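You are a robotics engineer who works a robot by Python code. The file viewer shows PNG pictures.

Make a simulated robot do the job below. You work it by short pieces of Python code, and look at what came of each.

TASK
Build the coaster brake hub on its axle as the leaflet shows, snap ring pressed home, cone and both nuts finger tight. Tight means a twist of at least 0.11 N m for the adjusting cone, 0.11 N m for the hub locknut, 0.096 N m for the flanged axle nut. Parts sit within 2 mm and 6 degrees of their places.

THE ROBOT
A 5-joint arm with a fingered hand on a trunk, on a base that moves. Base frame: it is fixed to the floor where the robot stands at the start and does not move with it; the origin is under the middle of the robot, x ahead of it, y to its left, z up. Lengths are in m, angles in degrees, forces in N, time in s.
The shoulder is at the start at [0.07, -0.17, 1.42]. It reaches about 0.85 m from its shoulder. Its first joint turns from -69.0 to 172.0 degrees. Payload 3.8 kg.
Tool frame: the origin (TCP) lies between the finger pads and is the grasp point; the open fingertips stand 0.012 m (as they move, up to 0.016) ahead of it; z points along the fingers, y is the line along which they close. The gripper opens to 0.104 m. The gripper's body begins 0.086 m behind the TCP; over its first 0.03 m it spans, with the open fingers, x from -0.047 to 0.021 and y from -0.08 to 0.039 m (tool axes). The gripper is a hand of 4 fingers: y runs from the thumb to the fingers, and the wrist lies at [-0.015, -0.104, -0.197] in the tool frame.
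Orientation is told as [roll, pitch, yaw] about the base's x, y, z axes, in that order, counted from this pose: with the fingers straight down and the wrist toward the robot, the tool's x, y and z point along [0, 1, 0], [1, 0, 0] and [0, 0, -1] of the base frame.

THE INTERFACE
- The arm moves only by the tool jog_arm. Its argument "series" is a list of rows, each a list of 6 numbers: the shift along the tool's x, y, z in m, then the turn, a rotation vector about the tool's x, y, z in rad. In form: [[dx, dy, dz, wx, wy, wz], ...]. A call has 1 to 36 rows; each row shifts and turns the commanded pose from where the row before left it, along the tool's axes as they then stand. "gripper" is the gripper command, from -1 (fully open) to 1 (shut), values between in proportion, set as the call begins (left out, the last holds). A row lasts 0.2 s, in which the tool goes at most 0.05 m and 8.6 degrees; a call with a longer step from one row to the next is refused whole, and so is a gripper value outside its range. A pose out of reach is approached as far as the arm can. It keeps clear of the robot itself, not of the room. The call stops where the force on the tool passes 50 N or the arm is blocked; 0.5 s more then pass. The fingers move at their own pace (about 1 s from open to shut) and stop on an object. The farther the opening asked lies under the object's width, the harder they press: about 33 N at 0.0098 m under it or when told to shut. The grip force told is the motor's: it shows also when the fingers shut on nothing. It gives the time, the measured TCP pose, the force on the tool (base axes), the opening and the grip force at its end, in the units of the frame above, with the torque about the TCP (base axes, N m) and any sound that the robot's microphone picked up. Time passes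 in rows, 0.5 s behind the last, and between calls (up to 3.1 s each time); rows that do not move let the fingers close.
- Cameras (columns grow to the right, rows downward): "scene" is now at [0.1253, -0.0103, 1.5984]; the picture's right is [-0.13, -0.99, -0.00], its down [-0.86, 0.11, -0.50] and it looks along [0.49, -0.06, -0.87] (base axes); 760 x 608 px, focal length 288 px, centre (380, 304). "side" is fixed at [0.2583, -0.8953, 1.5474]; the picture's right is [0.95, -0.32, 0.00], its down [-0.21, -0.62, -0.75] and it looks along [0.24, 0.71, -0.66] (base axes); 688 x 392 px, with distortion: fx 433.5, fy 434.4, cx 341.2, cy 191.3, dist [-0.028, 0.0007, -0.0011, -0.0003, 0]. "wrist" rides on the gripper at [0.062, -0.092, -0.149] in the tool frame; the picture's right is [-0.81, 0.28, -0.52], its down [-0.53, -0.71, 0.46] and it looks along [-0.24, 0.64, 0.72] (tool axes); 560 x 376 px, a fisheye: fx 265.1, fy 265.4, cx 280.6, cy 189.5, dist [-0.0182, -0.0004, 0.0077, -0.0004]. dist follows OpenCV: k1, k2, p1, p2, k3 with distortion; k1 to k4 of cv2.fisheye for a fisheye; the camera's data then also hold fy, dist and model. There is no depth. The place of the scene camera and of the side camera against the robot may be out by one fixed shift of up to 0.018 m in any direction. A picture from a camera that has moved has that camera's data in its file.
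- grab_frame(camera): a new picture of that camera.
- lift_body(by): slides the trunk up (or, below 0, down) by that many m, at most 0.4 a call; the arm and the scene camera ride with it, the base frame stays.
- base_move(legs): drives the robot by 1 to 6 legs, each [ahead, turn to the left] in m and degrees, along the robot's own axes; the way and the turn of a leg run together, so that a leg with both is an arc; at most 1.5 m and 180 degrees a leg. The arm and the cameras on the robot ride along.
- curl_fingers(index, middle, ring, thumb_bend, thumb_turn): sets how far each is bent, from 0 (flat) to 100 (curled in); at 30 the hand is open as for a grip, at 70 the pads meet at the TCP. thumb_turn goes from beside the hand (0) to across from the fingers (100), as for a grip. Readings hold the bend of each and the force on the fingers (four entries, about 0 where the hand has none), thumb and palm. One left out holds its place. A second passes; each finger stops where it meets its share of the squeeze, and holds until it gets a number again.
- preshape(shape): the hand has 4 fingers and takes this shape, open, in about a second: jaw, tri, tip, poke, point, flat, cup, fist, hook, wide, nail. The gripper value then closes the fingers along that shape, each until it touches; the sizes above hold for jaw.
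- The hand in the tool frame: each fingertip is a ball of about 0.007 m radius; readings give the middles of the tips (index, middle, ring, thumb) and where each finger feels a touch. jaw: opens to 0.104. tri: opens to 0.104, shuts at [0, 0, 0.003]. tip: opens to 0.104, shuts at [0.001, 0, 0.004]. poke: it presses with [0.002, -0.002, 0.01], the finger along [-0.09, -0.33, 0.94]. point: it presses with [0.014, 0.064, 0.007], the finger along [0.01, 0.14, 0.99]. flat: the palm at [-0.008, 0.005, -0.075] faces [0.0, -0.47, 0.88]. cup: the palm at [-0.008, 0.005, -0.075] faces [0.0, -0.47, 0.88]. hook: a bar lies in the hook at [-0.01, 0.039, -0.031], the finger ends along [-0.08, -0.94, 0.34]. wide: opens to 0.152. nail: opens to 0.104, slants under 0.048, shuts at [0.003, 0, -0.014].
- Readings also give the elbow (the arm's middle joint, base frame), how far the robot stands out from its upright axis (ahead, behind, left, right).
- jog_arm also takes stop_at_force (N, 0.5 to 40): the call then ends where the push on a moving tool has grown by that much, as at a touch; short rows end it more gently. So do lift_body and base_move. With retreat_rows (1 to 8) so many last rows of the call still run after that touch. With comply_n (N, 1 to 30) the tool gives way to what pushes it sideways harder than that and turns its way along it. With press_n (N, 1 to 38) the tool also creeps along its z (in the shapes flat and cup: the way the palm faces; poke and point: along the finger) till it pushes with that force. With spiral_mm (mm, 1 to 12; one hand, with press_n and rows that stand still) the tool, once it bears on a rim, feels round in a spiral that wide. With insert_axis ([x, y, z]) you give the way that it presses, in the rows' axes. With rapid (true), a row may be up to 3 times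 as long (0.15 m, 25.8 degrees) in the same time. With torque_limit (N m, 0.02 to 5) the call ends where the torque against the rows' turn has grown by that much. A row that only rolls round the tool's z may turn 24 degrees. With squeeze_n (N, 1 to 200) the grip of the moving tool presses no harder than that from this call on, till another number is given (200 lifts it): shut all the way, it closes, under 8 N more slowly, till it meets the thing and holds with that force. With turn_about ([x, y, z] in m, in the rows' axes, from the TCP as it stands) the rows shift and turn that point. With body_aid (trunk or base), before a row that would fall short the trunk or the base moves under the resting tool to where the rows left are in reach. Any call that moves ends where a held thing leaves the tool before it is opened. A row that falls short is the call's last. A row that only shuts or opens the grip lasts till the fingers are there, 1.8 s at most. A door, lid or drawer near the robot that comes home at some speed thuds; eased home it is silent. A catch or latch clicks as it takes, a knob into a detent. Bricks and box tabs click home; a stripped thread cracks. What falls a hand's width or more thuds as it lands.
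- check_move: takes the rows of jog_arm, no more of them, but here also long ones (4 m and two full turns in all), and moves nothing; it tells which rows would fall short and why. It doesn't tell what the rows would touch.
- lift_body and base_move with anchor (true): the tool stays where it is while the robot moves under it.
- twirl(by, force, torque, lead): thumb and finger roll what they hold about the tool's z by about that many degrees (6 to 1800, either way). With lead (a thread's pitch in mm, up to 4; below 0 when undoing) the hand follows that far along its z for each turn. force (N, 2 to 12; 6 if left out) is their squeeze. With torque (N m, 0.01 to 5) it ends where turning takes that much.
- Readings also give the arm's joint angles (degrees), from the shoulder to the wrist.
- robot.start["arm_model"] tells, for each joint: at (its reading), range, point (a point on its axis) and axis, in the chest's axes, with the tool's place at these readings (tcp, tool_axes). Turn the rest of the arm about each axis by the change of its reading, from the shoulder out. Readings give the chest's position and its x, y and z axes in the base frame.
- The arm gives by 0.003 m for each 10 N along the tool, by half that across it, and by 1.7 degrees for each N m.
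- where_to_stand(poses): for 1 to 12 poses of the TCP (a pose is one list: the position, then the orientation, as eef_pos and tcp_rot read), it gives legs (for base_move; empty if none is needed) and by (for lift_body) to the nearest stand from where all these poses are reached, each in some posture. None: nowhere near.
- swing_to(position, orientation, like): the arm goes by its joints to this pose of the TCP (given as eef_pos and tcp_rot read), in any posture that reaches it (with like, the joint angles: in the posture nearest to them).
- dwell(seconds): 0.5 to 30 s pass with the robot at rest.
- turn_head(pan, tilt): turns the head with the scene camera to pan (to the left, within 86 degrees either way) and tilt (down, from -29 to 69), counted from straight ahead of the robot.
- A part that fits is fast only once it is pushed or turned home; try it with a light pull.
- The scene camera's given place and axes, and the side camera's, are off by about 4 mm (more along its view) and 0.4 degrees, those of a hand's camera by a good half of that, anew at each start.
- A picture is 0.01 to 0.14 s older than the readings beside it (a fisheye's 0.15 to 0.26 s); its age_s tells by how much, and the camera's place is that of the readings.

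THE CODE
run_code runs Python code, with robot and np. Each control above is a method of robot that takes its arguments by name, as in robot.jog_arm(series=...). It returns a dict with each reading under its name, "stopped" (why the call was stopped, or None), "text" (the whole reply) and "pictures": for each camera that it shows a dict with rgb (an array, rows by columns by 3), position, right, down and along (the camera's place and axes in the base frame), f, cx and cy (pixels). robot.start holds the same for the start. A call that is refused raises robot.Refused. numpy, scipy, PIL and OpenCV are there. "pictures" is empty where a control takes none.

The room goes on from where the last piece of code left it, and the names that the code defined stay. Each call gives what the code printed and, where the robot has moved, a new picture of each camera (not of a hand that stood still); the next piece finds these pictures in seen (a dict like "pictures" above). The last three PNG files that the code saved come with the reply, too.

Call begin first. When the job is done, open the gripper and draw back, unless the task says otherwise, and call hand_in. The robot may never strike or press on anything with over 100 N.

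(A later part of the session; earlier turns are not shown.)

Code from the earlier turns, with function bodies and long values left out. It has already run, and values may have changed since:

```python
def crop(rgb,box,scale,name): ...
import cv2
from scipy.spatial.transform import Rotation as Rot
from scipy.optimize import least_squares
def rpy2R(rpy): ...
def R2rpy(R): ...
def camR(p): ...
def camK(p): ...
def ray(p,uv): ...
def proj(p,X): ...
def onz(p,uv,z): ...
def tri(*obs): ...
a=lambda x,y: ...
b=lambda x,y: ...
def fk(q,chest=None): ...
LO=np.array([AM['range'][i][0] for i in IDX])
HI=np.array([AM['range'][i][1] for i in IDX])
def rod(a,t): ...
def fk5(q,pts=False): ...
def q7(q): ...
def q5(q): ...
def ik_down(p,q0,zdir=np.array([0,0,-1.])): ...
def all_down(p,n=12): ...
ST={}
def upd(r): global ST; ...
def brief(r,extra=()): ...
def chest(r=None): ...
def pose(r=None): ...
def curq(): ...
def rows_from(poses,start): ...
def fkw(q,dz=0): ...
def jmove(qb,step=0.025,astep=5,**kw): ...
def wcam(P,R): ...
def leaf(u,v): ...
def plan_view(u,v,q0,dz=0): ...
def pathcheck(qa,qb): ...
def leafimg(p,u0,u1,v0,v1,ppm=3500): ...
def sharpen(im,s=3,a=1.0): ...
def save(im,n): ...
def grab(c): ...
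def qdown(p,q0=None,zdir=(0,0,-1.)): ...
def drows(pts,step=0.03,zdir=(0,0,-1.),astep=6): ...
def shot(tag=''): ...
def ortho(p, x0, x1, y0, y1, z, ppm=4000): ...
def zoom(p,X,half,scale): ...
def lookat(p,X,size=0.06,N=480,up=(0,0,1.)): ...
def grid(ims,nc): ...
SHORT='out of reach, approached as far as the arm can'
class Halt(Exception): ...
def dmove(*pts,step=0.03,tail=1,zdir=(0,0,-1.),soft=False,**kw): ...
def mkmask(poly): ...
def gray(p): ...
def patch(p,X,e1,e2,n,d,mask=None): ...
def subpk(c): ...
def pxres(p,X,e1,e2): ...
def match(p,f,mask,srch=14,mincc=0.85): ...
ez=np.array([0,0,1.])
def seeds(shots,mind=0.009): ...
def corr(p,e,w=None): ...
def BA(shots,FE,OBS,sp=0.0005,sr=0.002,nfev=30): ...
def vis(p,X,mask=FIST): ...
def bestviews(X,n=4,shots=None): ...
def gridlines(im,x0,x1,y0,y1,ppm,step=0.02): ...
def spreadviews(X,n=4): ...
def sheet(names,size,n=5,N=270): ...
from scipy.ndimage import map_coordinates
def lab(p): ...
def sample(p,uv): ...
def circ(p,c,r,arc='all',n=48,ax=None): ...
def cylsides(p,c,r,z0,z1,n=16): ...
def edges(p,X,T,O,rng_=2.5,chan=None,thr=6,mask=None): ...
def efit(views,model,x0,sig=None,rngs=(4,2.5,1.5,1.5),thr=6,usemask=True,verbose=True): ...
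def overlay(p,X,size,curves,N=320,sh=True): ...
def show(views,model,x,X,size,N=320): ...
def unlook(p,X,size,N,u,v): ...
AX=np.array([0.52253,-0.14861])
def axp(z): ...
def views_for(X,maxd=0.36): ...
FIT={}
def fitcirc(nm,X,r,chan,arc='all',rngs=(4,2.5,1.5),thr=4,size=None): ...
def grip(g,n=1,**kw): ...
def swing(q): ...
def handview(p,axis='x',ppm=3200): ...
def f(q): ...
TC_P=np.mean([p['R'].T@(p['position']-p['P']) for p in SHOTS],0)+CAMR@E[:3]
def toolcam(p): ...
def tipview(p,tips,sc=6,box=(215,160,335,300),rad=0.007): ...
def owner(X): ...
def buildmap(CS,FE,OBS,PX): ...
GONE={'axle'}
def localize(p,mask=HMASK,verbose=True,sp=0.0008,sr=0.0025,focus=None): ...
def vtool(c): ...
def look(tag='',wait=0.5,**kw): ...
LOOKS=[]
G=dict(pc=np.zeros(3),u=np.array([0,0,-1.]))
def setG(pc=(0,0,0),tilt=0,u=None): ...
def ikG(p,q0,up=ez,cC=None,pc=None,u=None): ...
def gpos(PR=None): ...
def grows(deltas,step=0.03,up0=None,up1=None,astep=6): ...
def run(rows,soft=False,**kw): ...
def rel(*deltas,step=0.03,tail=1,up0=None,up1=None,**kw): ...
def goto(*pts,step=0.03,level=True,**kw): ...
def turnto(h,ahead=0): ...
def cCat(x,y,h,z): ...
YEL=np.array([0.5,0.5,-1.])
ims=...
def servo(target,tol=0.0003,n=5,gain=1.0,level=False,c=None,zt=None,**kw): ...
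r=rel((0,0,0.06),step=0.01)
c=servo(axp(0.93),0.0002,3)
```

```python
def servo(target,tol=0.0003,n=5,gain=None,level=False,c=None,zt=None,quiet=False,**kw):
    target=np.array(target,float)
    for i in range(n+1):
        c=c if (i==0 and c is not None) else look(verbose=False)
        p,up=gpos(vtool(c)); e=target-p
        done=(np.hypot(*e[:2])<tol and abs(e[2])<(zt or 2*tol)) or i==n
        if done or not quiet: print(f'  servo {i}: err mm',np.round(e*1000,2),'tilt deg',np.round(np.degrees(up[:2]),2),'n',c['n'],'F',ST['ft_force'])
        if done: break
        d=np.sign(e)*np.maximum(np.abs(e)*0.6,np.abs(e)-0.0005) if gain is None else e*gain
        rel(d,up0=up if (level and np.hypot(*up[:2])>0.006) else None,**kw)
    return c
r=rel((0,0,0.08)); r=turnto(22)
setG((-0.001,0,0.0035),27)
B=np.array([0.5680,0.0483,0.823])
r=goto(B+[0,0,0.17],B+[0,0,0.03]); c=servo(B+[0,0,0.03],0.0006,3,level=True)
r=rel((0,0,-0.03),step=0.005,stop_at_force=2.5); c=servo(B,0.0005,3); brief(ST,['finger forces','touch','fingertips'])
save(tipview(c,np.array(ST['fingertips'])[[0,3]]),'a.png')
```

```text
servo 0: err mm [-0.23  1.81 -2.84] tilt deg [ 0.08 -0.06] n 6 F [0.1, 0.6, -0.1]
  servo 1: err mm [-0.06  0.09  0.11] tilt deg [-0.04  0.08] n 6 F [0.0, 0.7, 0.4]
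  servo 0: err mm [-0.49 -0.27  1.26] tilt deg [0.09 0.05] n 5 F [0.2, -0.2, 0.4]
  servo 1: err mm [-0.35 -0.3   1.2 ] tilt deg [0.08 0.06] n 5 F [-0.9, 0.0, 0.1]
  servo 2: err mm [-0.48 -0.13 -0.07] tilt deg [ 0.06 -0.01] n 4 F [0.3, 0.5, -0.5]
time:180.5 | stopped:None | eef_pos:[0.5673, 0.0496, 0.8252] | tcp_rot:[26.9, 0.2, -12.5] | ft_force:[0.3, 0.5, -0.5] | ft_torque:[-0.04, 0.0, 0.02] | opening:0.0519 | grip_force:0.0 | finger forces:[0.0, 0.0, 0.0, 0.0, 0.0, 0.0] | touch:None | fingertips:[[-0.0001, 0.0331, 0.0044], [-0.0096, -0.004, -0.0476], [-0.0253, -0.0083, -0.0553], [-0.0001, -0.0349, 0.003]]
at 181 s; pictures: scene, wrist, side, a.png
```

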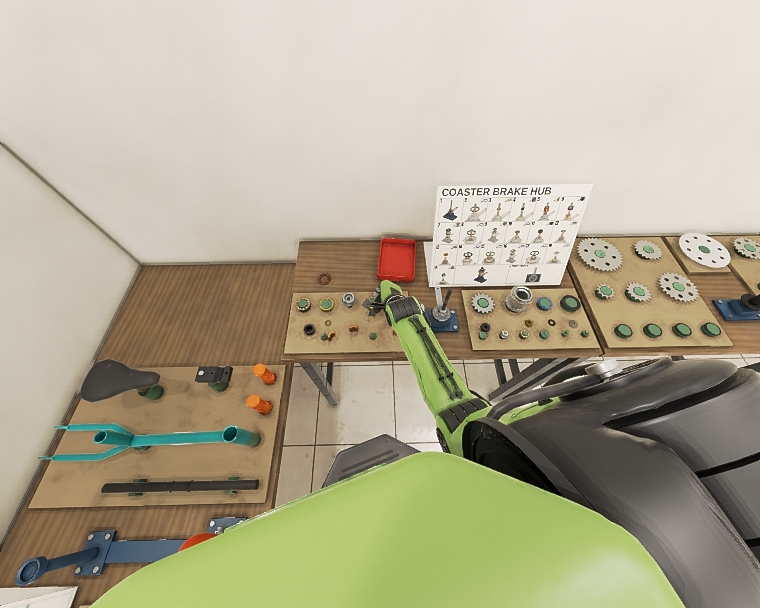

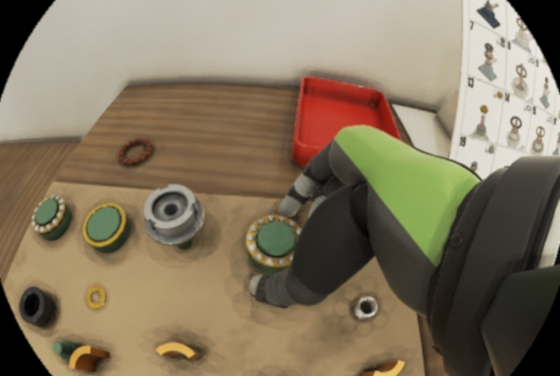

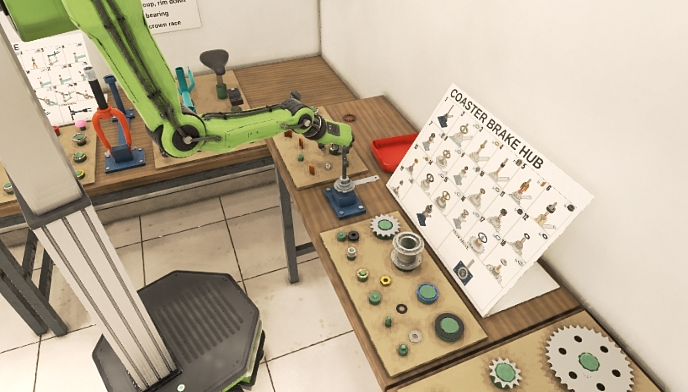

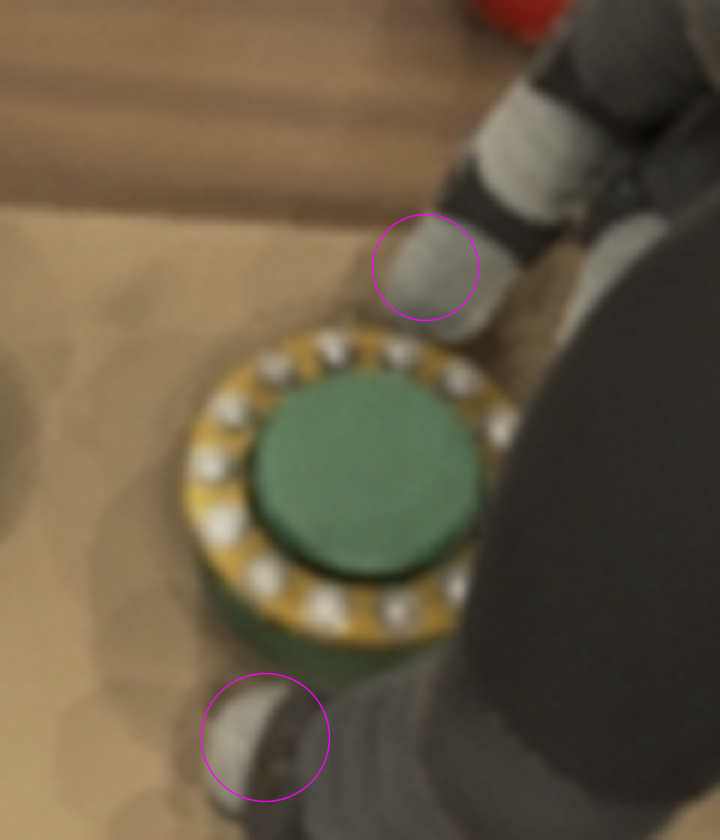

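```python
r=grip(1.0,1,squeeze_n=5); c0=look(); brief(ST,['finger forces','touch','fingertips'])
r=rel((0,0,0.02),step=0.004); c1=look(); brief(ST,['finger forces','touch','fingertips'])
save(grid([tipview(c,np.array(c['st']['fingertips'])[[0,3]]) for c in(c0,c1)],2),'a.png')
```

```text
loc n=5 med=0.03 w=[ 0.9  0.2  0.6  0.3 -1.8 -2.3] sdTCP=[0.13 0.14 0.35]
time:182.5 | stopped:None | eef_pos:[0.5677, 0.0494, 0.8254] | tcp_rot:[26.9, 0.1, -12.5] | ft_force:[0.6, -1.0, 1.2] | ft_torque:[-0.03, -0.05, 0.02] | opening:0.0354 | grip_force:4.5 | finger forces:[5.2, 0.0, 0.0, 0.0, 4.0, 0.1] | touch:[[0.0001, 0.0214, 0.0053], None, None, [0.0001, -0.0204, 0.0025]] | fingertips:[[-0.0005, 0.0261, 0.0037], [-0.0088, -0.0045, -0.0563], [-0.0246, -0.0059, -0.0626], [-0.0005, -0.0262, 0.0036]]
 loc n=7 med=0.05 w=[ 1.6 -1.  -0.9 -1.2 -1.5 -1.6] sdTCP=[0.12 0.17 0.18]
time:184.3 | stopped:None | eef_pos:[0.5678, 0.047, 0.8458] | tcp_rot:[26.9, 0.1, -12.7] | ft_force:[0.0, 0.3, -0.4] | ft_torque:[0.03, 0.03, 0.0] | opening:0.0353 | grip_force:4.9 | finger forces:[4.5, 0.0, 0.0, 0.0, 4.5, 0.0] | touch:[[0.0, 0.0199, 0.004], None, None, [-0.0006, -0.0218, 0.0033]] | fingertips:[[0.0003, 0.0252, 0.0042], [-0.0087, -0.0031, -0.0556], [-0.0246, -0.0059, -0.0626], [0.0, -0.027, 0.0032]]
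at 184 s; pictures: scene, wrist, side, a.png
```

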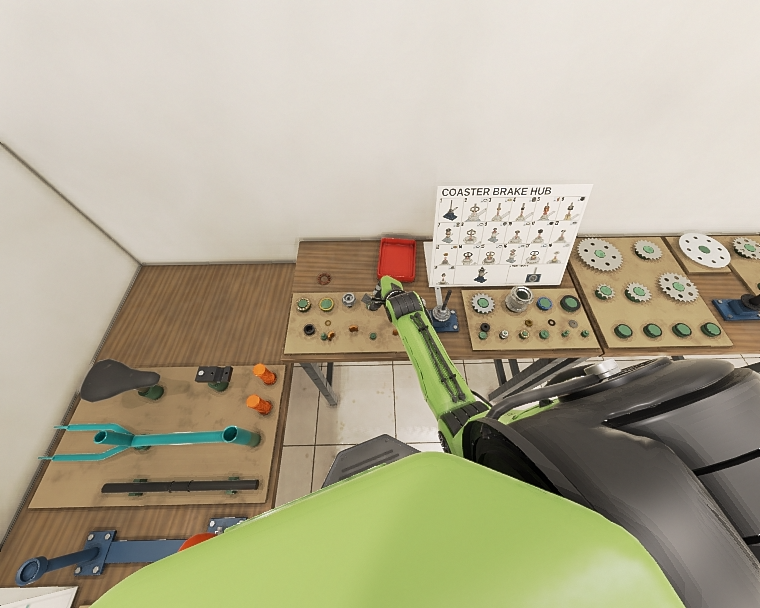

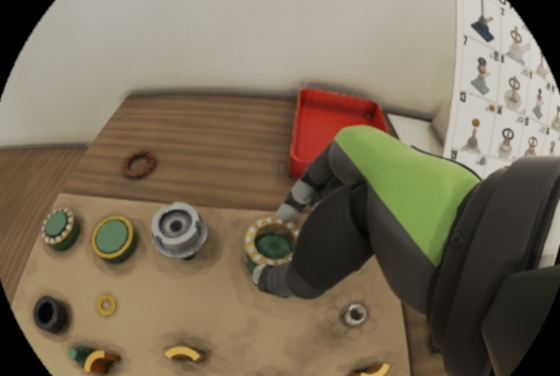

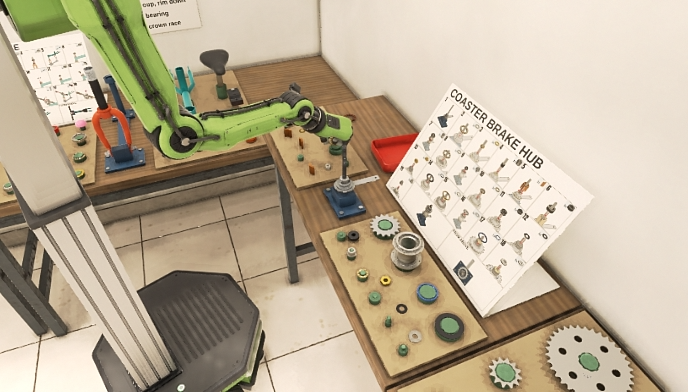

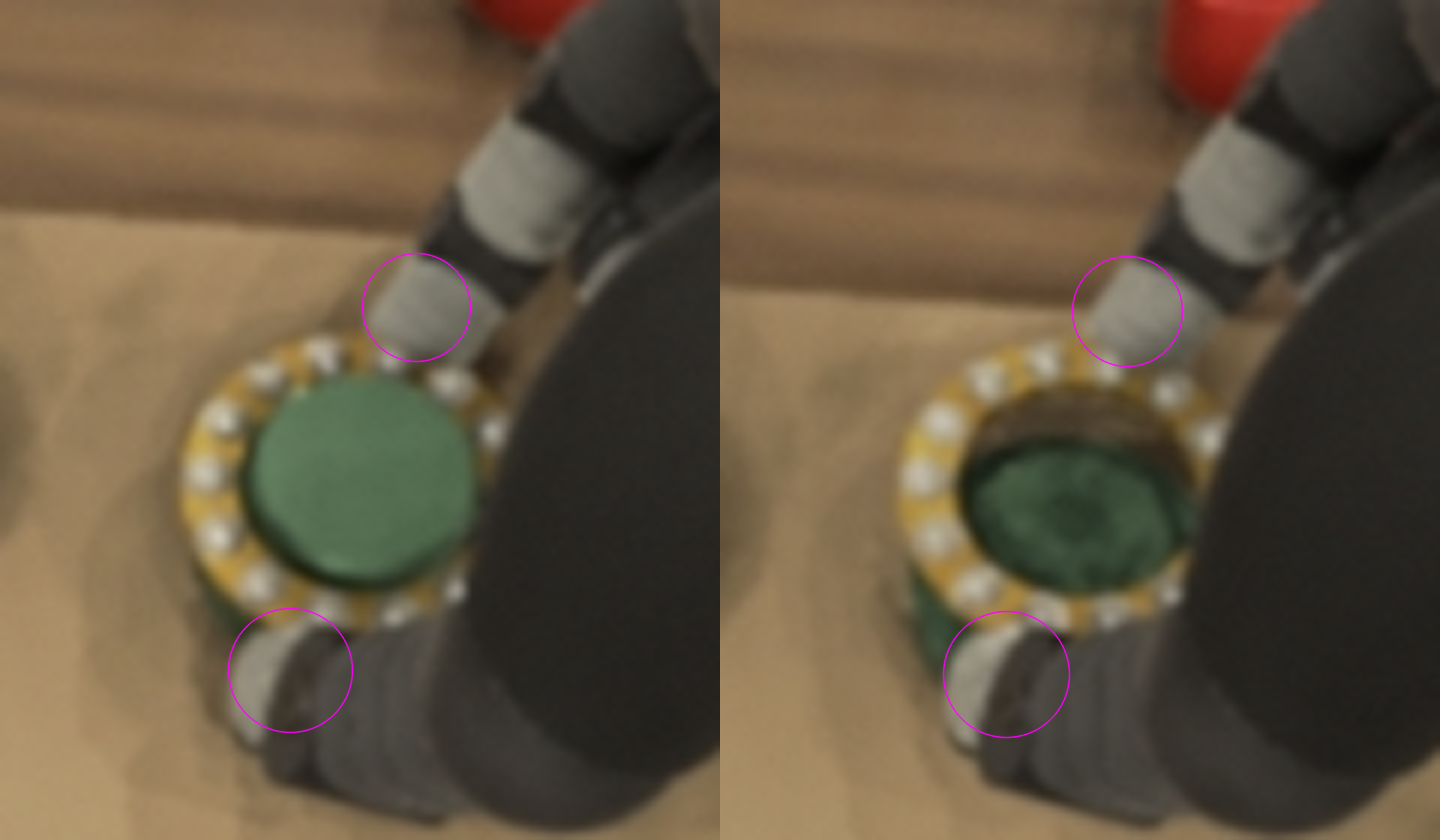

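```python
GONE.add('brgB')
def frame(u):
    e1=np.cross([0,1.,0],u); e1/=np.linalg.norm(e1); return e1,np.cross(u,e1)
def thumbmask(p,st=None):
    st=st or p['st']; tc=toolcam(p); m=np.full((376,560),255,np.uint8); T=np.array(st['fingertips'])
    off=np.array([-0.002,0,0])
    def cap(a,b,ra,rb):
        for t in np.linspace(0,1,14):
            X=a+(b-a)*t+off; u,v=proj(tc,X); cv2.circle(m,(int(u*4),int(v*4)),int(4*265*(ra+(rb-ra)*t)/np.linalg.norm(X-TC_P)),0,-1,cv2.LINE_8,2)
    for k in(0,1,2): cap(T[k],T[k]+[0,0.008,-0.013],0.0078,0.0085)
    cap(T[3],T[3]+[0.002,-0.013,-0.021],0.009,0.0105)
    g=cv2.GaussianBlur(gray(p),(0,0),1.0)
    poly=np.zeros_like(m); cv2.fillPoly(poly,[np.array([(292,262),(297,238),(310,210),(335,186),(375,176),(400,300),(300,305),(280,296),(280,275)],np.int32)],255)
    m[poly>0]=0
    return m
def ballfit(p,pc,u,R=0.0178,nb=14,fitR=False,sp=0.002,su=0.15,verbose=True,rad=3.2):
    tc=toolcam(p); im=lab(p); Bl=cv2.GaussianBlur(im[...,2],(0,0),0.8)-cv2.GaussianBlur(im[...,2],(0,0),3.5); mk=cv2.erode(thumbmask(p),np.ones((3,3),np.uint8))
    def pts(x):
        uu=u+x[3]*frame(u)[0]+x[4]*frame(u)[1]; uu/=np.linalg.norm(uu); e1,e2=frame(uu); a=x[5]+np.arange(nb)*2*np.pi/nb
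        return x[:3]+x[6]*(np.cos(a)[:,None]*e1+np.sin(a)[:,None]*e2),uu
    def sc(x):
        uv=proj(tc,pts(x)[0]); ok=mk[uv[:,1].astype(int),uv[:,0].astype(int)]>0; return (map_coordinates(Bl,uv[:,::-1].T,order=1)*ok).sum()
    e1,e2=frame(u); x0=np.r_[pc,0,0,0,R]
    x=max((np.r_[pc+a*e1+b*e2,0,0,ph,R] for a in np.arange(-2,2.1,1)*1e-3 for b in np.arange(-2,2.1,1)*1e-3 for ph in np.linspace(0,2*np.pi/nb,9)[:-1]),key=sc); x0[5]=x[5]
    sig=np.array([sp]*3+[su,su,1,0.002 if fitR else 1e-5]); yy,xx=np.mgrid[:376,:560]
    for it in range(3):
        uv=proj(tc,pts(x)[0]); ok=mk[uv[:,1].astype(int),uv[:,0].astype(int)]>0; D=uv.copy()
        for k in range(nb):
            for _ in range(4):
                a,b=int(D[k,0]),int(D[k,1]); sl=np.s_[b-6:b+8,a-6:a+8]
                w=np.maximum(Bl[sl],0)*(np.hypot(xx[sl]-D[k,0],yy[sl]-D[k,1])<rad)+1e-9; D[k]=[(w*xx[sl]).sum()/w.sum(),(w*yy[sl]).sum()/w.sum()]
        def f(y):
            o=(((proj(tc,pts(y)[0])-D)*ok[:,None])/0.3).ravel(); return np.r_[np.sign(o)*np.sqrt(np.log1p(o*o)),(y-x0)/sig]
        r=least_squares(f,x,x_scale=sig); x=r.x
    uu=pts(x)[1]
    if verbose: print('  balls',ok.sum(),'pc',np.round(x[:3]*1000,2),'u',np.round(uu,3),'tilt',round(np.degrees(np.arctan2(uu[0],-uu[2])),1),round(np.degrees(np.arcsin(uu[1])),1),'R',round(x[6]*1000,2),'res',np.round(np.median(np.abs(proj(tc,pts(x)[0])-D)[ok]),2))
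    return x[:3],uu,x[6]
cpre=LOOKS[-3]; Pv,Rv=vtool(cpre); pcp=Rv.T@(B+[0,0,0.001]-Pv); print(pcp)
_,_,RB=ballfit(cpre,pcp,Rv.T@ez,fitR=True,sp=0.0005,su=0.01)
for c in (c0,c1): ballfit(c,G['pc'],G['u'],RB)
r=rel((0,0,0.165)); r=turnto(12); r=goto(axp(1.0)); c=look(); ballfit(c,G['pc'],G['u'],RB); brief(ST,['finger forces'])
im=tipview(c,[]); mk=cv2.resize(thumbmask(c)[160:300,215:335],None,fx=6,fy=6); im2=im.copy(); im2[mk==0]//=2; save(np.hstack([im,im2]),'a.png')
```

```text
[-0.0008 -0.0004  0.0026]
  balls 12 pc [-0.71 -0.01  2.33] u [ 0.452 -0.002 -0.892] tilt 26.8 -0.1 R 18.28 res 0.13
  balls 9 pc [-0.67 -0.1   3.79] u [ 0.461  0.003 -0.887] tilt 27.5 0.2 R 18.28 res 0.09
  balls 10 pc [-1.57  0.16  5.82] u [ 0.449  0.037 -0.893] tilt 26.7 2.1 R 18.28 res 0.12
 loc n=38 med=0.07 w=[ 0.5 -2.   0.5 -2.9 -1.9 -3.3] sdTCP=[0.26 0.27 0.23]
  balls 10 pc [-1.91  0.75  6.41] u [ 0.47  0.07 -0.88] tilt 28.1 4.0 R 18.28 res 0.1
time:189.4 | stopped:None | eef_pos:[0.5221, -0.1489, 1.0026] | tcp_rot:[27.0, -0.2, -37.4] | ft_force:[-0.4, -0.2, -0.5] | ft_torque:[0.01, -0.01, -0.03] | opening:0.0352 | grip_force:4.9 | finger forces:[4.5, 0.0, 0.0, 0.0, 4.5, 0.0]
at 189 s; pictures: scene, wrist, side, a.png
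```

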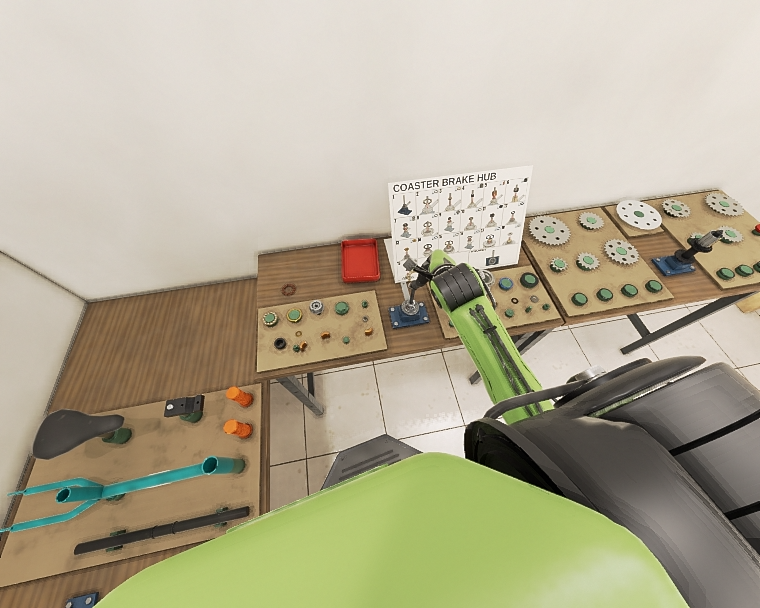

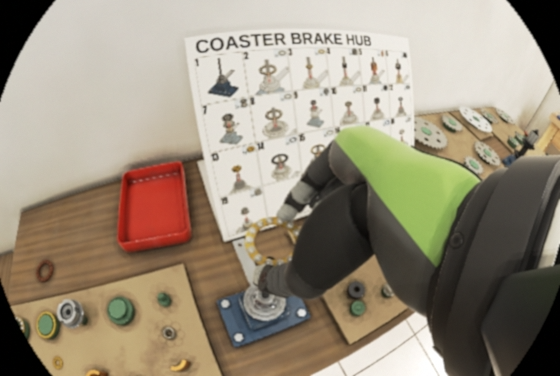

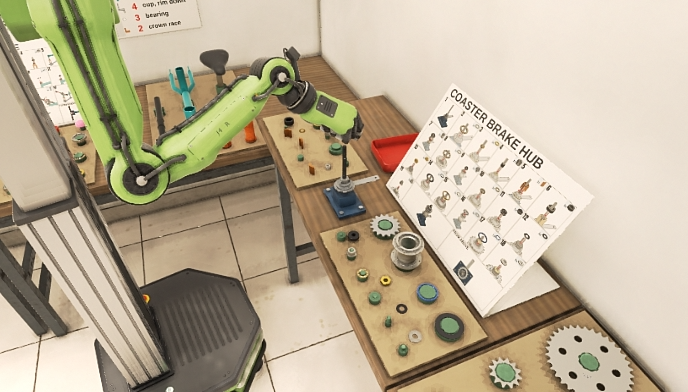

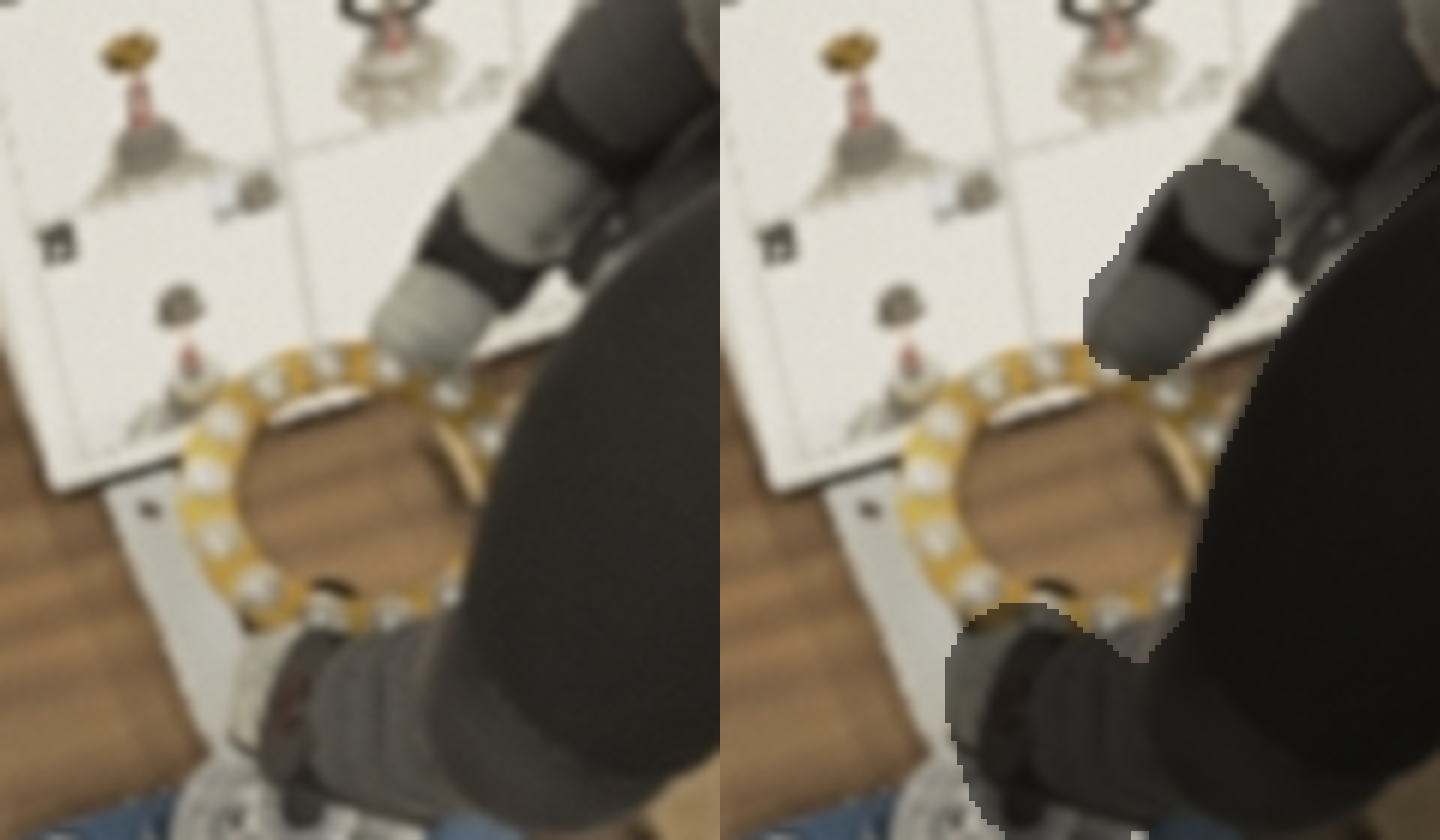

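```python
u27=G['u'].copy()
setG(np.array([-0.0007,-0.0009,0.0034])-0.001*u27,27)
c=servo(axp(1.0),0.0006,3,level=True,zt=0.003)
r=rel((0,0,-0.06),step=0.01,stop_at_force=2.5); c=servo(axp(0.94),0.0008,2,zt=0.003)
r=rel((0,0,-0.06),step=0.01,stop_at_force=2.5); c=servo(axp(0.878),0.0003,4,zt=0.001)
def ringpts(c,r,n=40,ax=ez):
    e1=np.cross(ax,[0.3,1,0.1]); e1/=np.linalg.norm(e1); e2=np.cross(ax,e1); a=np.linspace(0,2*np.pi,n)[:-1,None]; return np.array(c)+r*(np.cos(a)*e1+np.sin(a)*e2)
pb,ub,_=ballfit(c,G['pc']+0.001*u27,G['u'],RB,sp=0.0005)
z=gpos(vtool(c))[0][2]
save(np.hstack([overlay(c,axp(z),0.07,[],600),overlay(c,axp(z),0.07,[ringpts(axp(z+0.001),RB,15),ringpts(axp(z),0.0213)],600)]),'a.png')
```

```text
servo 0: err mm [-0.53  1.02  0.54] tilt deg [-0.18  0.23] n 39 F [0.1, 0.0, -0.7]
  servo 1: err mm [-0.46  0.42  0.01] tilt deg [-0.33  0.08] n 38 F [0.1, -0.3, 0.4]
  servo 2: err mm [ 0.16 -0.46  0.05] tilt deg [-0.24 -0.02] n 39 F [0.6, 0.3, 0.4]
  servo 0: err mm [ 0.5  -0.57 -0.05] tilt deg [-0.06 -0.07] n 54 F [0.1, 0.2, -0.6]
  servo 0: err mm [ 1.27 -1.36 -3.1 ] tilt deg [-0.06  0.07] n 71 F [0.4, 0.4, -0.7]
  servo 1: err mm [ 0.33 -1.07 -0.02] tilt deg [-0.01  0.08] n 72 F [0.4, -0.2, -0.6]
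  servo 2: err mm [ 0.38  0.18 -0.79] tilt deg [-0.03  0.1 ] n 72 F [-0.6, 0.7, 0.4]
  servo 3: err mm [0.21 0.36 0.31] tilt deg [-0.01  0.1 ] n 73 F [0.3, -0.6, 0.2]
  servo 4: err mm [ 0.02 -0.56 -0.18] tilt deg [-0.06  0.08] n 72 F [-0.4, 0.0, -0.7]
  balls 9 pc [-0.43 -0.69  3.56] u [ 0.47   0.012 -0.882] tilt 28.0 0.7 R 18.28 res 0.21
at 203 s; pictures: scene, wrist, side, a.png
```

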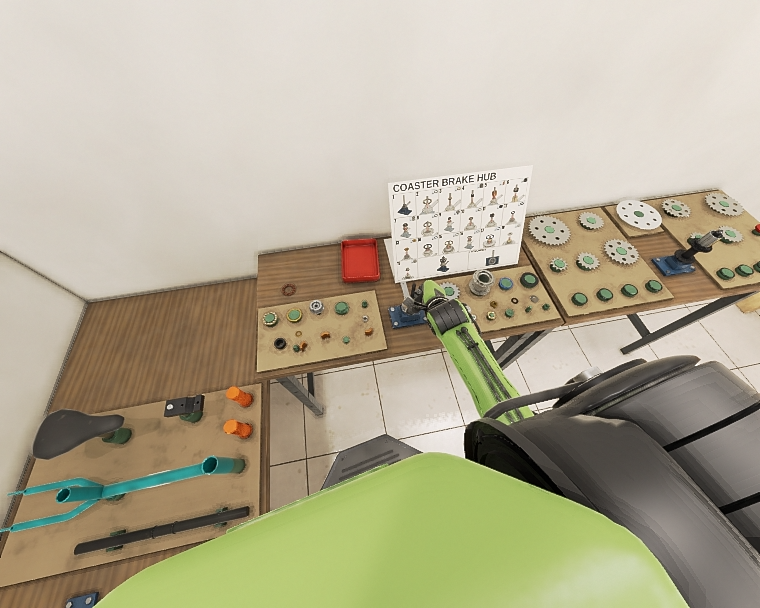

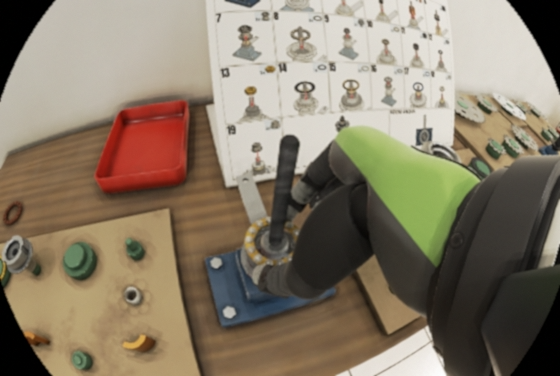

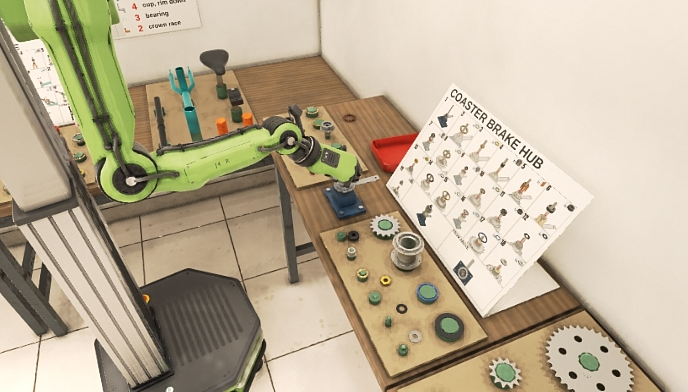

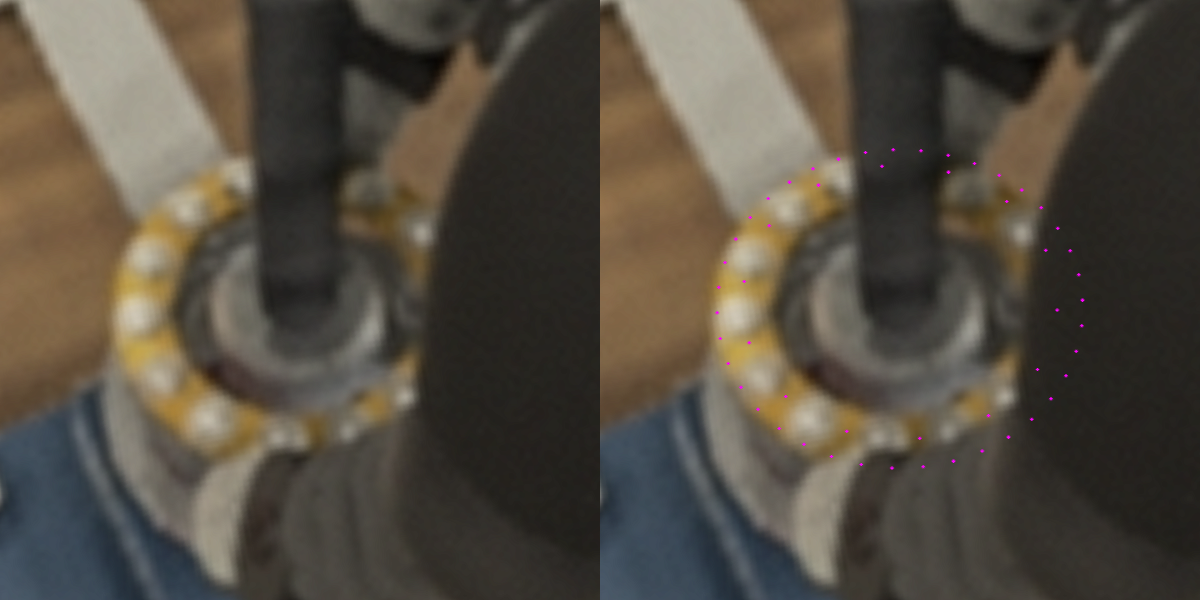

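```python
def descend(xy,z1,dz=0.004,f=2.0,corr_=0.6,c=None,step=0.002):
    c=c or look(verbose=False)
    for i in range(40):
        p,up=gpos(vtool(c)); e=np.array([xy[0],xy[1],z1])-p
        if e[2]>-0.0006: break
        r=rel((e[0]*corr_,e[1]*corr_,max(e[2],-dz)),step=step,stop_at_force=f,soft=True)
        c=look(verbose=False); p,up=gpos(vtool(c))
        print(f'  z {p[2]*1000:.1f} xy err',np.round((np.array(xy[:2])-p[:2])*1000,2),'F',ST['ft_force'],'ff',ST['finger forces'],'open',ST['opening'])
        if r['stopped']: break
    return c
c=descend(AX,0.860,c=c)
z=gpos(vtool(c))[0][2]; print(ST.get('touch'))
ballfit(c,G['pc']+0.001*u27,G['u'],RB,sp=0.0005)
save(np.hstack([overlay(c,axp(z),0.07,[],600),overlay(c,axp(z),0.07,[ringpts(axp(z),0.0213)],600)]),'a.png')
```

```text
z 875.0 xy err [-1.11  0.09] F [-0.5, 0.3, -0.5] ff [4.5, 0.0, 0.0, 0.0, 4.4, 0.0] open 0.0352
  z 870.6 xy err [-0.17 -0.13] F [-0.4, 1.5, -0.7] ff [4.5, 0.1, 0.0, 0.0, 4.5, 0.0] open 0.0352
  z 867.1 xy err [-0.5   0.28] F [0.7, -0.2, -0.6] ff [5.2, 0.1, 0.0, 0.1, 4.8, 0.0] open 0.0366
STOPPED stopped in row 4: the force on the tool changed by as much as was asked; the commanded pos None
  z 865.3 xy err [0.52 0.86] F [-2.3, 0.9, 0.7] ff [3.8, 0.0, 0.0, 0.0, 4.0, 0.1] open 0.0341
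[[0.0001, 0.0201, 0.0081], None, None, [0.0011, -0.019, 0.0]]
  balls 9 pc [ 0.23 -1.04  3.77] u [ 0.487  0.181 -0.854] tilt 29.7 10.4 R 18.28 res 0.57
at 209 s; pictures: scene, wrist, side, a.png
```

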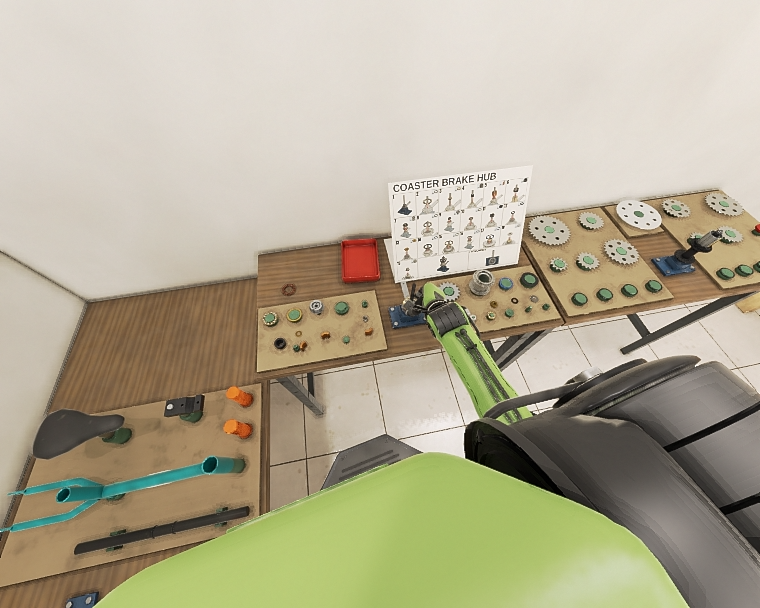

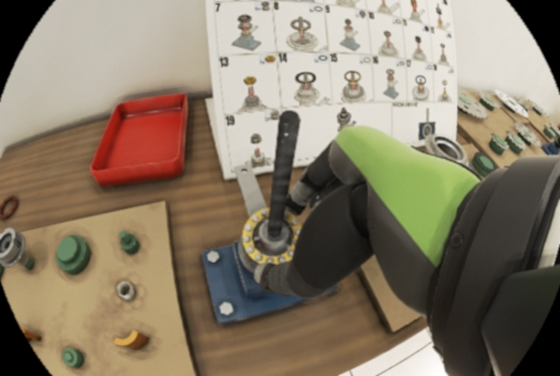

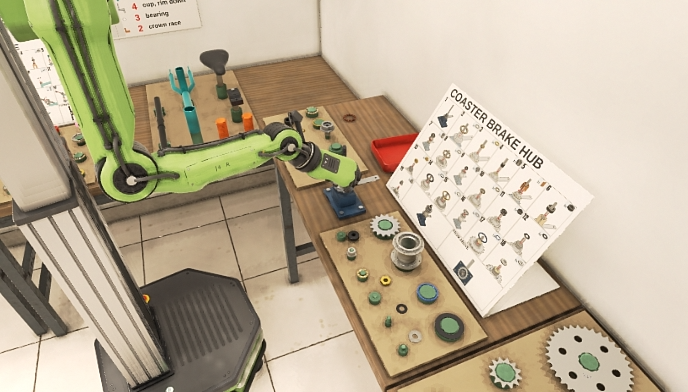

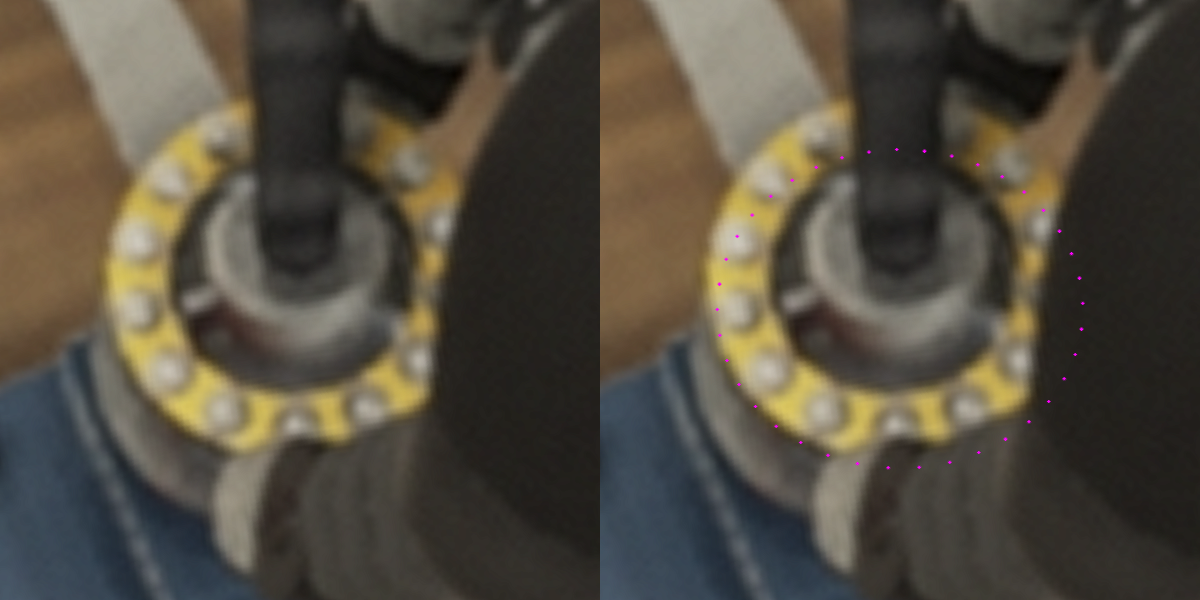

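```python
def lift(by,**kw):
    r=upd(robot.lift_body(by=float(by),**kw))
    if r['stopped']: print('STOPPED',r['stopped'][:100])
    return r
p0=gpos(vtool(c))[0]
r=lift(0.015); c=look(verbose=False); p1=gpos(vtool(c))[0]; print((p1-p0)*1000); brief(ST,['finger forces','touch'])
r=lift(0.02); c=look(verbose=False); p2=gpos(vtool(c))[0]; print((p2-p1)*1000); brief(ST,['finger forces','touch'])
save(tipview(c,[]),'a.png')
```

```text
[-0.3105  0.1067 14.4871]
time:210.7 | stopped:None | eef_pos:[0.5208, -0.1489, 0.883] | tcp_rot:[27.0, 0.1, -32.2] | ft_force:[0.1, 0.0, -0.3] | ft_torque:[0.01, 0.02, -0.01] | opening:0.0251 | grip_force:3.5 | finger forces:[0.9, 0.0, 0.0, 0.0, 0.4, 0.0] | touch:[[0.0008, 0.0128, 0.0096], None, None, [0.0038, -0.0123, 0.0027]]
[ 0.2398  0.0932 19.9988]
time:212.1 | stopped:None | eef_pos:[0.521, -0.1502, 0.9036] | tcp_rot:[26.9, 0.1, -32.0] | ft_force:[-1.3, -0.1, -0.2] | ft_torque:[0.0, -0.01, 0.01] | opening:0.0185 | grip_force:3.4 | finger forces:[0.5, 0.0, 0.1, 0.0, 1.7, 0.0] | touch:[[0.0024, 0.0065, 0.0036], None, None, [0.0025, -0.0106, 0.001]]
at 212 s; pictures: scene, wrist, side, a.png
```

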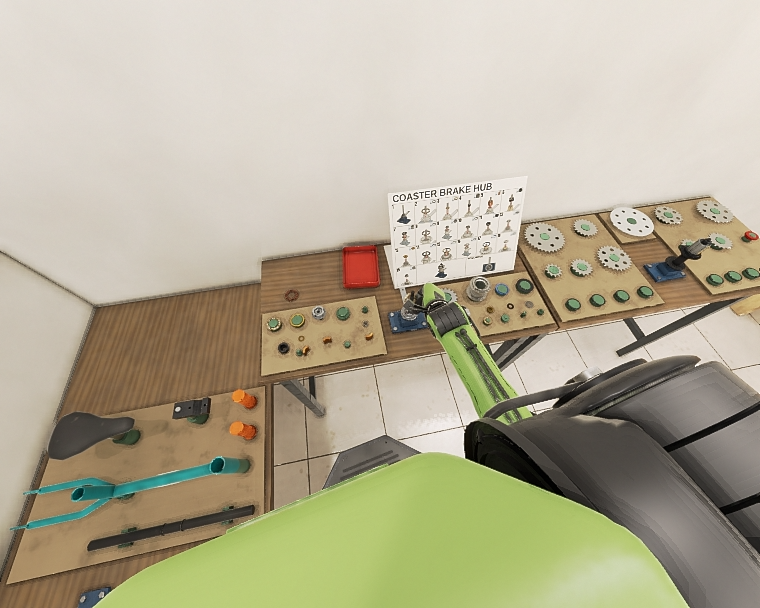

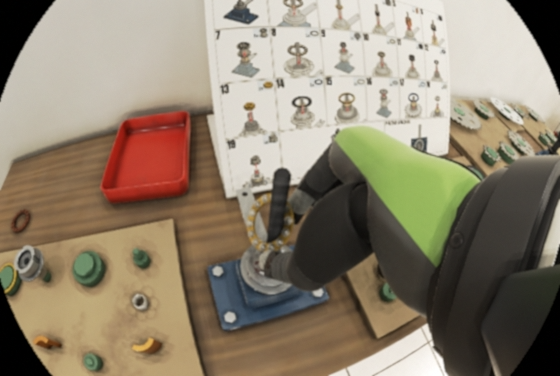

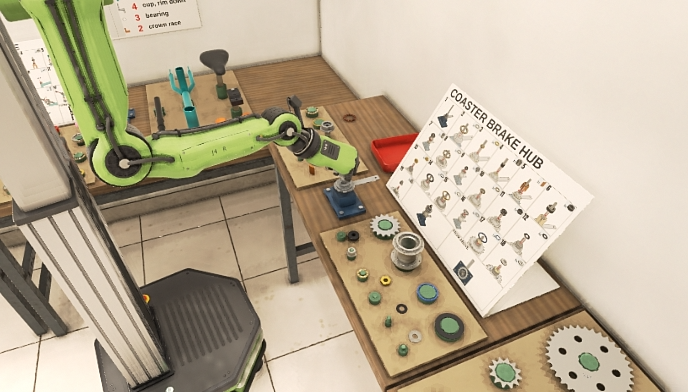

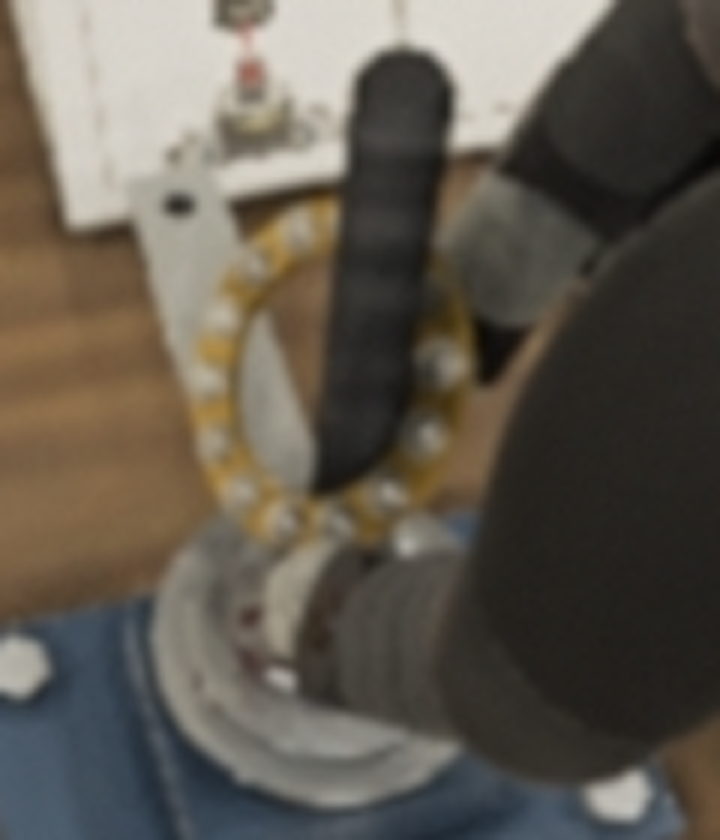

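```python
r=lift(-0.008,stop_at_force=2.0)
ims=[]
for g in (0.45,0.25,0.0,-0.15):
    r=grip(g,2); c=look(verbose=False); brief(r,['finger forces']); ims.append(overlay(c,axp(0.875),0.08,[],350))
save(grid(ims,4),'a.png')
```

```text
STOPPED the held thing left the tool; the commanded pose is now the measured one
time:215.0 | stopped:None | eef_pos:[0.5214, -0.1499, 0.9008] | tcp_rot:[26.9, 0.2, -32.0] | ft_force:[0.1, -0.8, -0.7] | ft_torque:[0.01, -0.03, 0.01] | opening:0.0259 | grip_force:0.0 | finger forces:[0.1, 0.0, 0.1, 0.0, 0.1, 0.0]
time:220.9 | stopped:None | eef_pos:[0.5215, -0.1499, 0.9009] | tcp_rot:[26.9, 0.1, -32.0] | ft_force:[-0.3, -0.2, -0.3] | ft_torque:[-0.01, -0.01, 0.01] | opening:0.0351 | grip_force:0.1 | finger forces:[0.0, 0.0, 0.0, 0.1, 0.0, 0.0]
time:222.4 | stopped:None | eef_pos:[0.5215, -0.1499, 0.9009] | tcp_rot:[26.9, 0.1, -32.0] | ft_force:[0.6, 0.1, 0.4] | ft_torque:[0.0, -0.01, 0.0] | opening:0.0489 | grip_force:0.0 | finger forces:[0.0, 0.1, 0.0, 0.1, 0.0, 0.1]
time:223.7 | stopped:None | eef_pos:[0.5215, -0.1499, 0.9008] | tcp_rot:[26.9, 0.1, -32.0] | ft_force:[-0.2, 0.5, 0.0] | ft_torque:[0.0, 0.02, -0.01] | opening:0.062 | grip_force:0.0 | finger forces:[0.0, 0.1, 0.0, 0.1, 0.0, 0.0]
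at 224 s; pictures: scene, wrist, side, a.png
```

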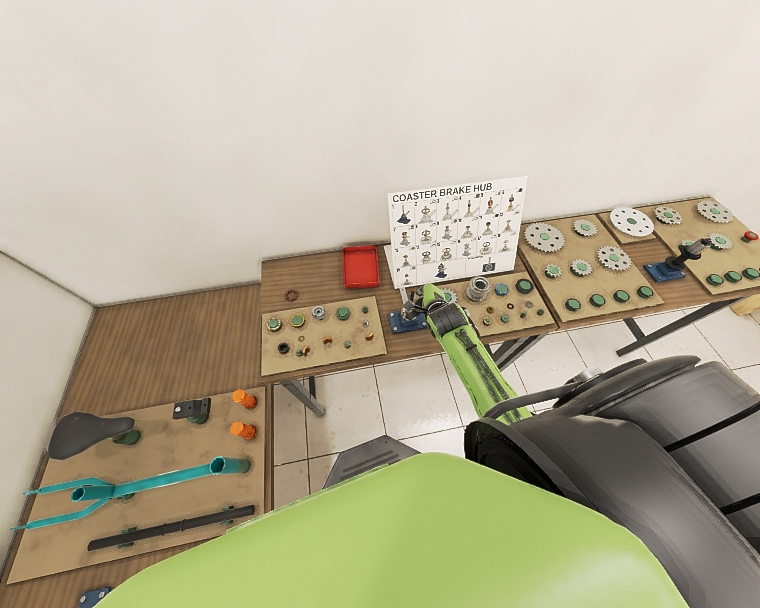

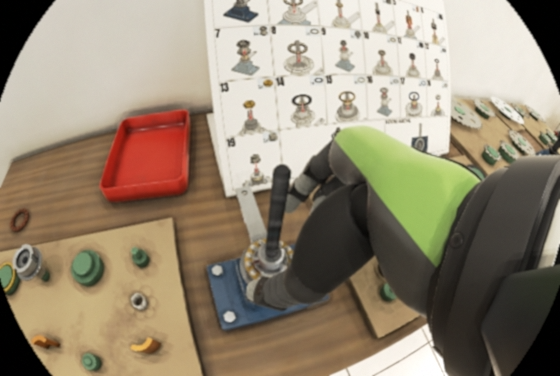

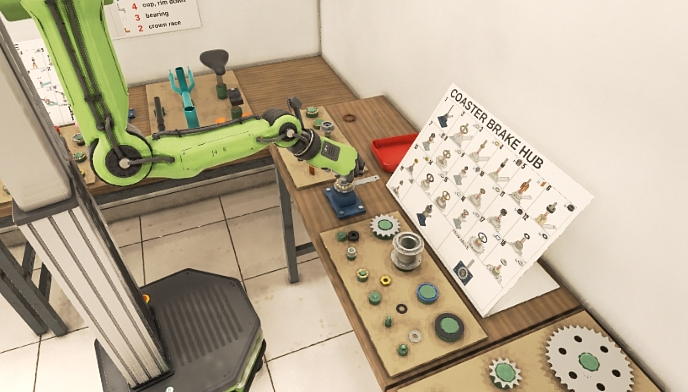

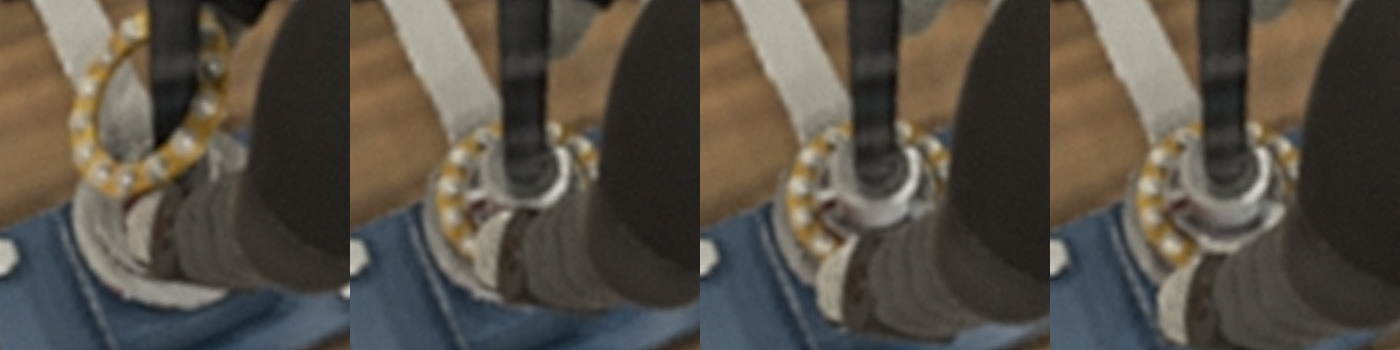

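```python
r=rel((0,0,0.09)); r=lift(-0.02)
setG((0,0,0.0035),0)
def inspect(pts=((0.47,-0.245,0.93),(0.55,-0.27,0.95),(0.42,-0.20,0.92)),safe=1.0):
    V=[]
    a,_=gpos(); first=np.array(pts[0])
    if a[2]<safe-0.01: rel((0,0,safe-a[2]))
    goto((first[0],first[1],safe))
    for p in pts:
        goto(p); V.append(look(verbose=False))
    return V
V=inspect(((0.55,-0.27,0.93),(0.46,-0.24,0.90),(0.40,-0.22,0.89)))
for c in V:
    Pv,Rv=vtool(c); pb,ub,_=ballfit(c,Rv.T@(axp(0.8635)-Pv),Rv.T@ez,RB,sp=0.001,verbose=False,rad=2.8); print(c['n'],(Pv+Rv@pb-axp(0))*1000,np.degrees((Rv@ub)[:2]))
save(grid([overlay(c,axp(0.866),0.06,[ringpts(axp(0.8625),0.0213)],460) for c in V],3),'a.png')
```

```text
STOPPED None row 2 (row 2: the arm can't take that pose from this posture; short by 0.01 m and 1.0 degrees)
time:226.9 | stopped:None | eef_pos:[0.5149, -0.1588, 0.9916] | tcp_rot:[26.8, -0.1, -36.9] | ft_force:[-0.5, 0.4, 0.7] | ft_torque:[-0.01, 0.0, 0.02] | opening:0.0625 | grip_force:0.1
Traceback (most recent call last):
  File "code39", line 12, in <module>
    V=inspect(((0.55,-0.27,0.93),(0.46,-0.24,0.90),(0.40,-0.22,0.89)))
  File "code39", line 7, in inspect
    if a[2]<safe-0.01: rel((0,0,safe-a[2]))
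                       ~~~^^^^^^^^^^^^^^^^^
  File "code29", line 36, in rel
    def rel(*deltas,step=0.03,tail=1,up0=None,up1=None,**kw): return run(grows(deltas,step,up0,up1)+[[0]*6]*tail,**kw)
                                                                     ~~~^^^^^^^^^^^^^^^^^^^^^^^^^^^^^^^^^^^^^^^^^^^^^^
  File "code29", line 32, in run
    if not soft: brief(r); raise Halt()
                           ^^^^^^^^^^^^
Halt
at 227 s; pictures: scene, wrist, side
```

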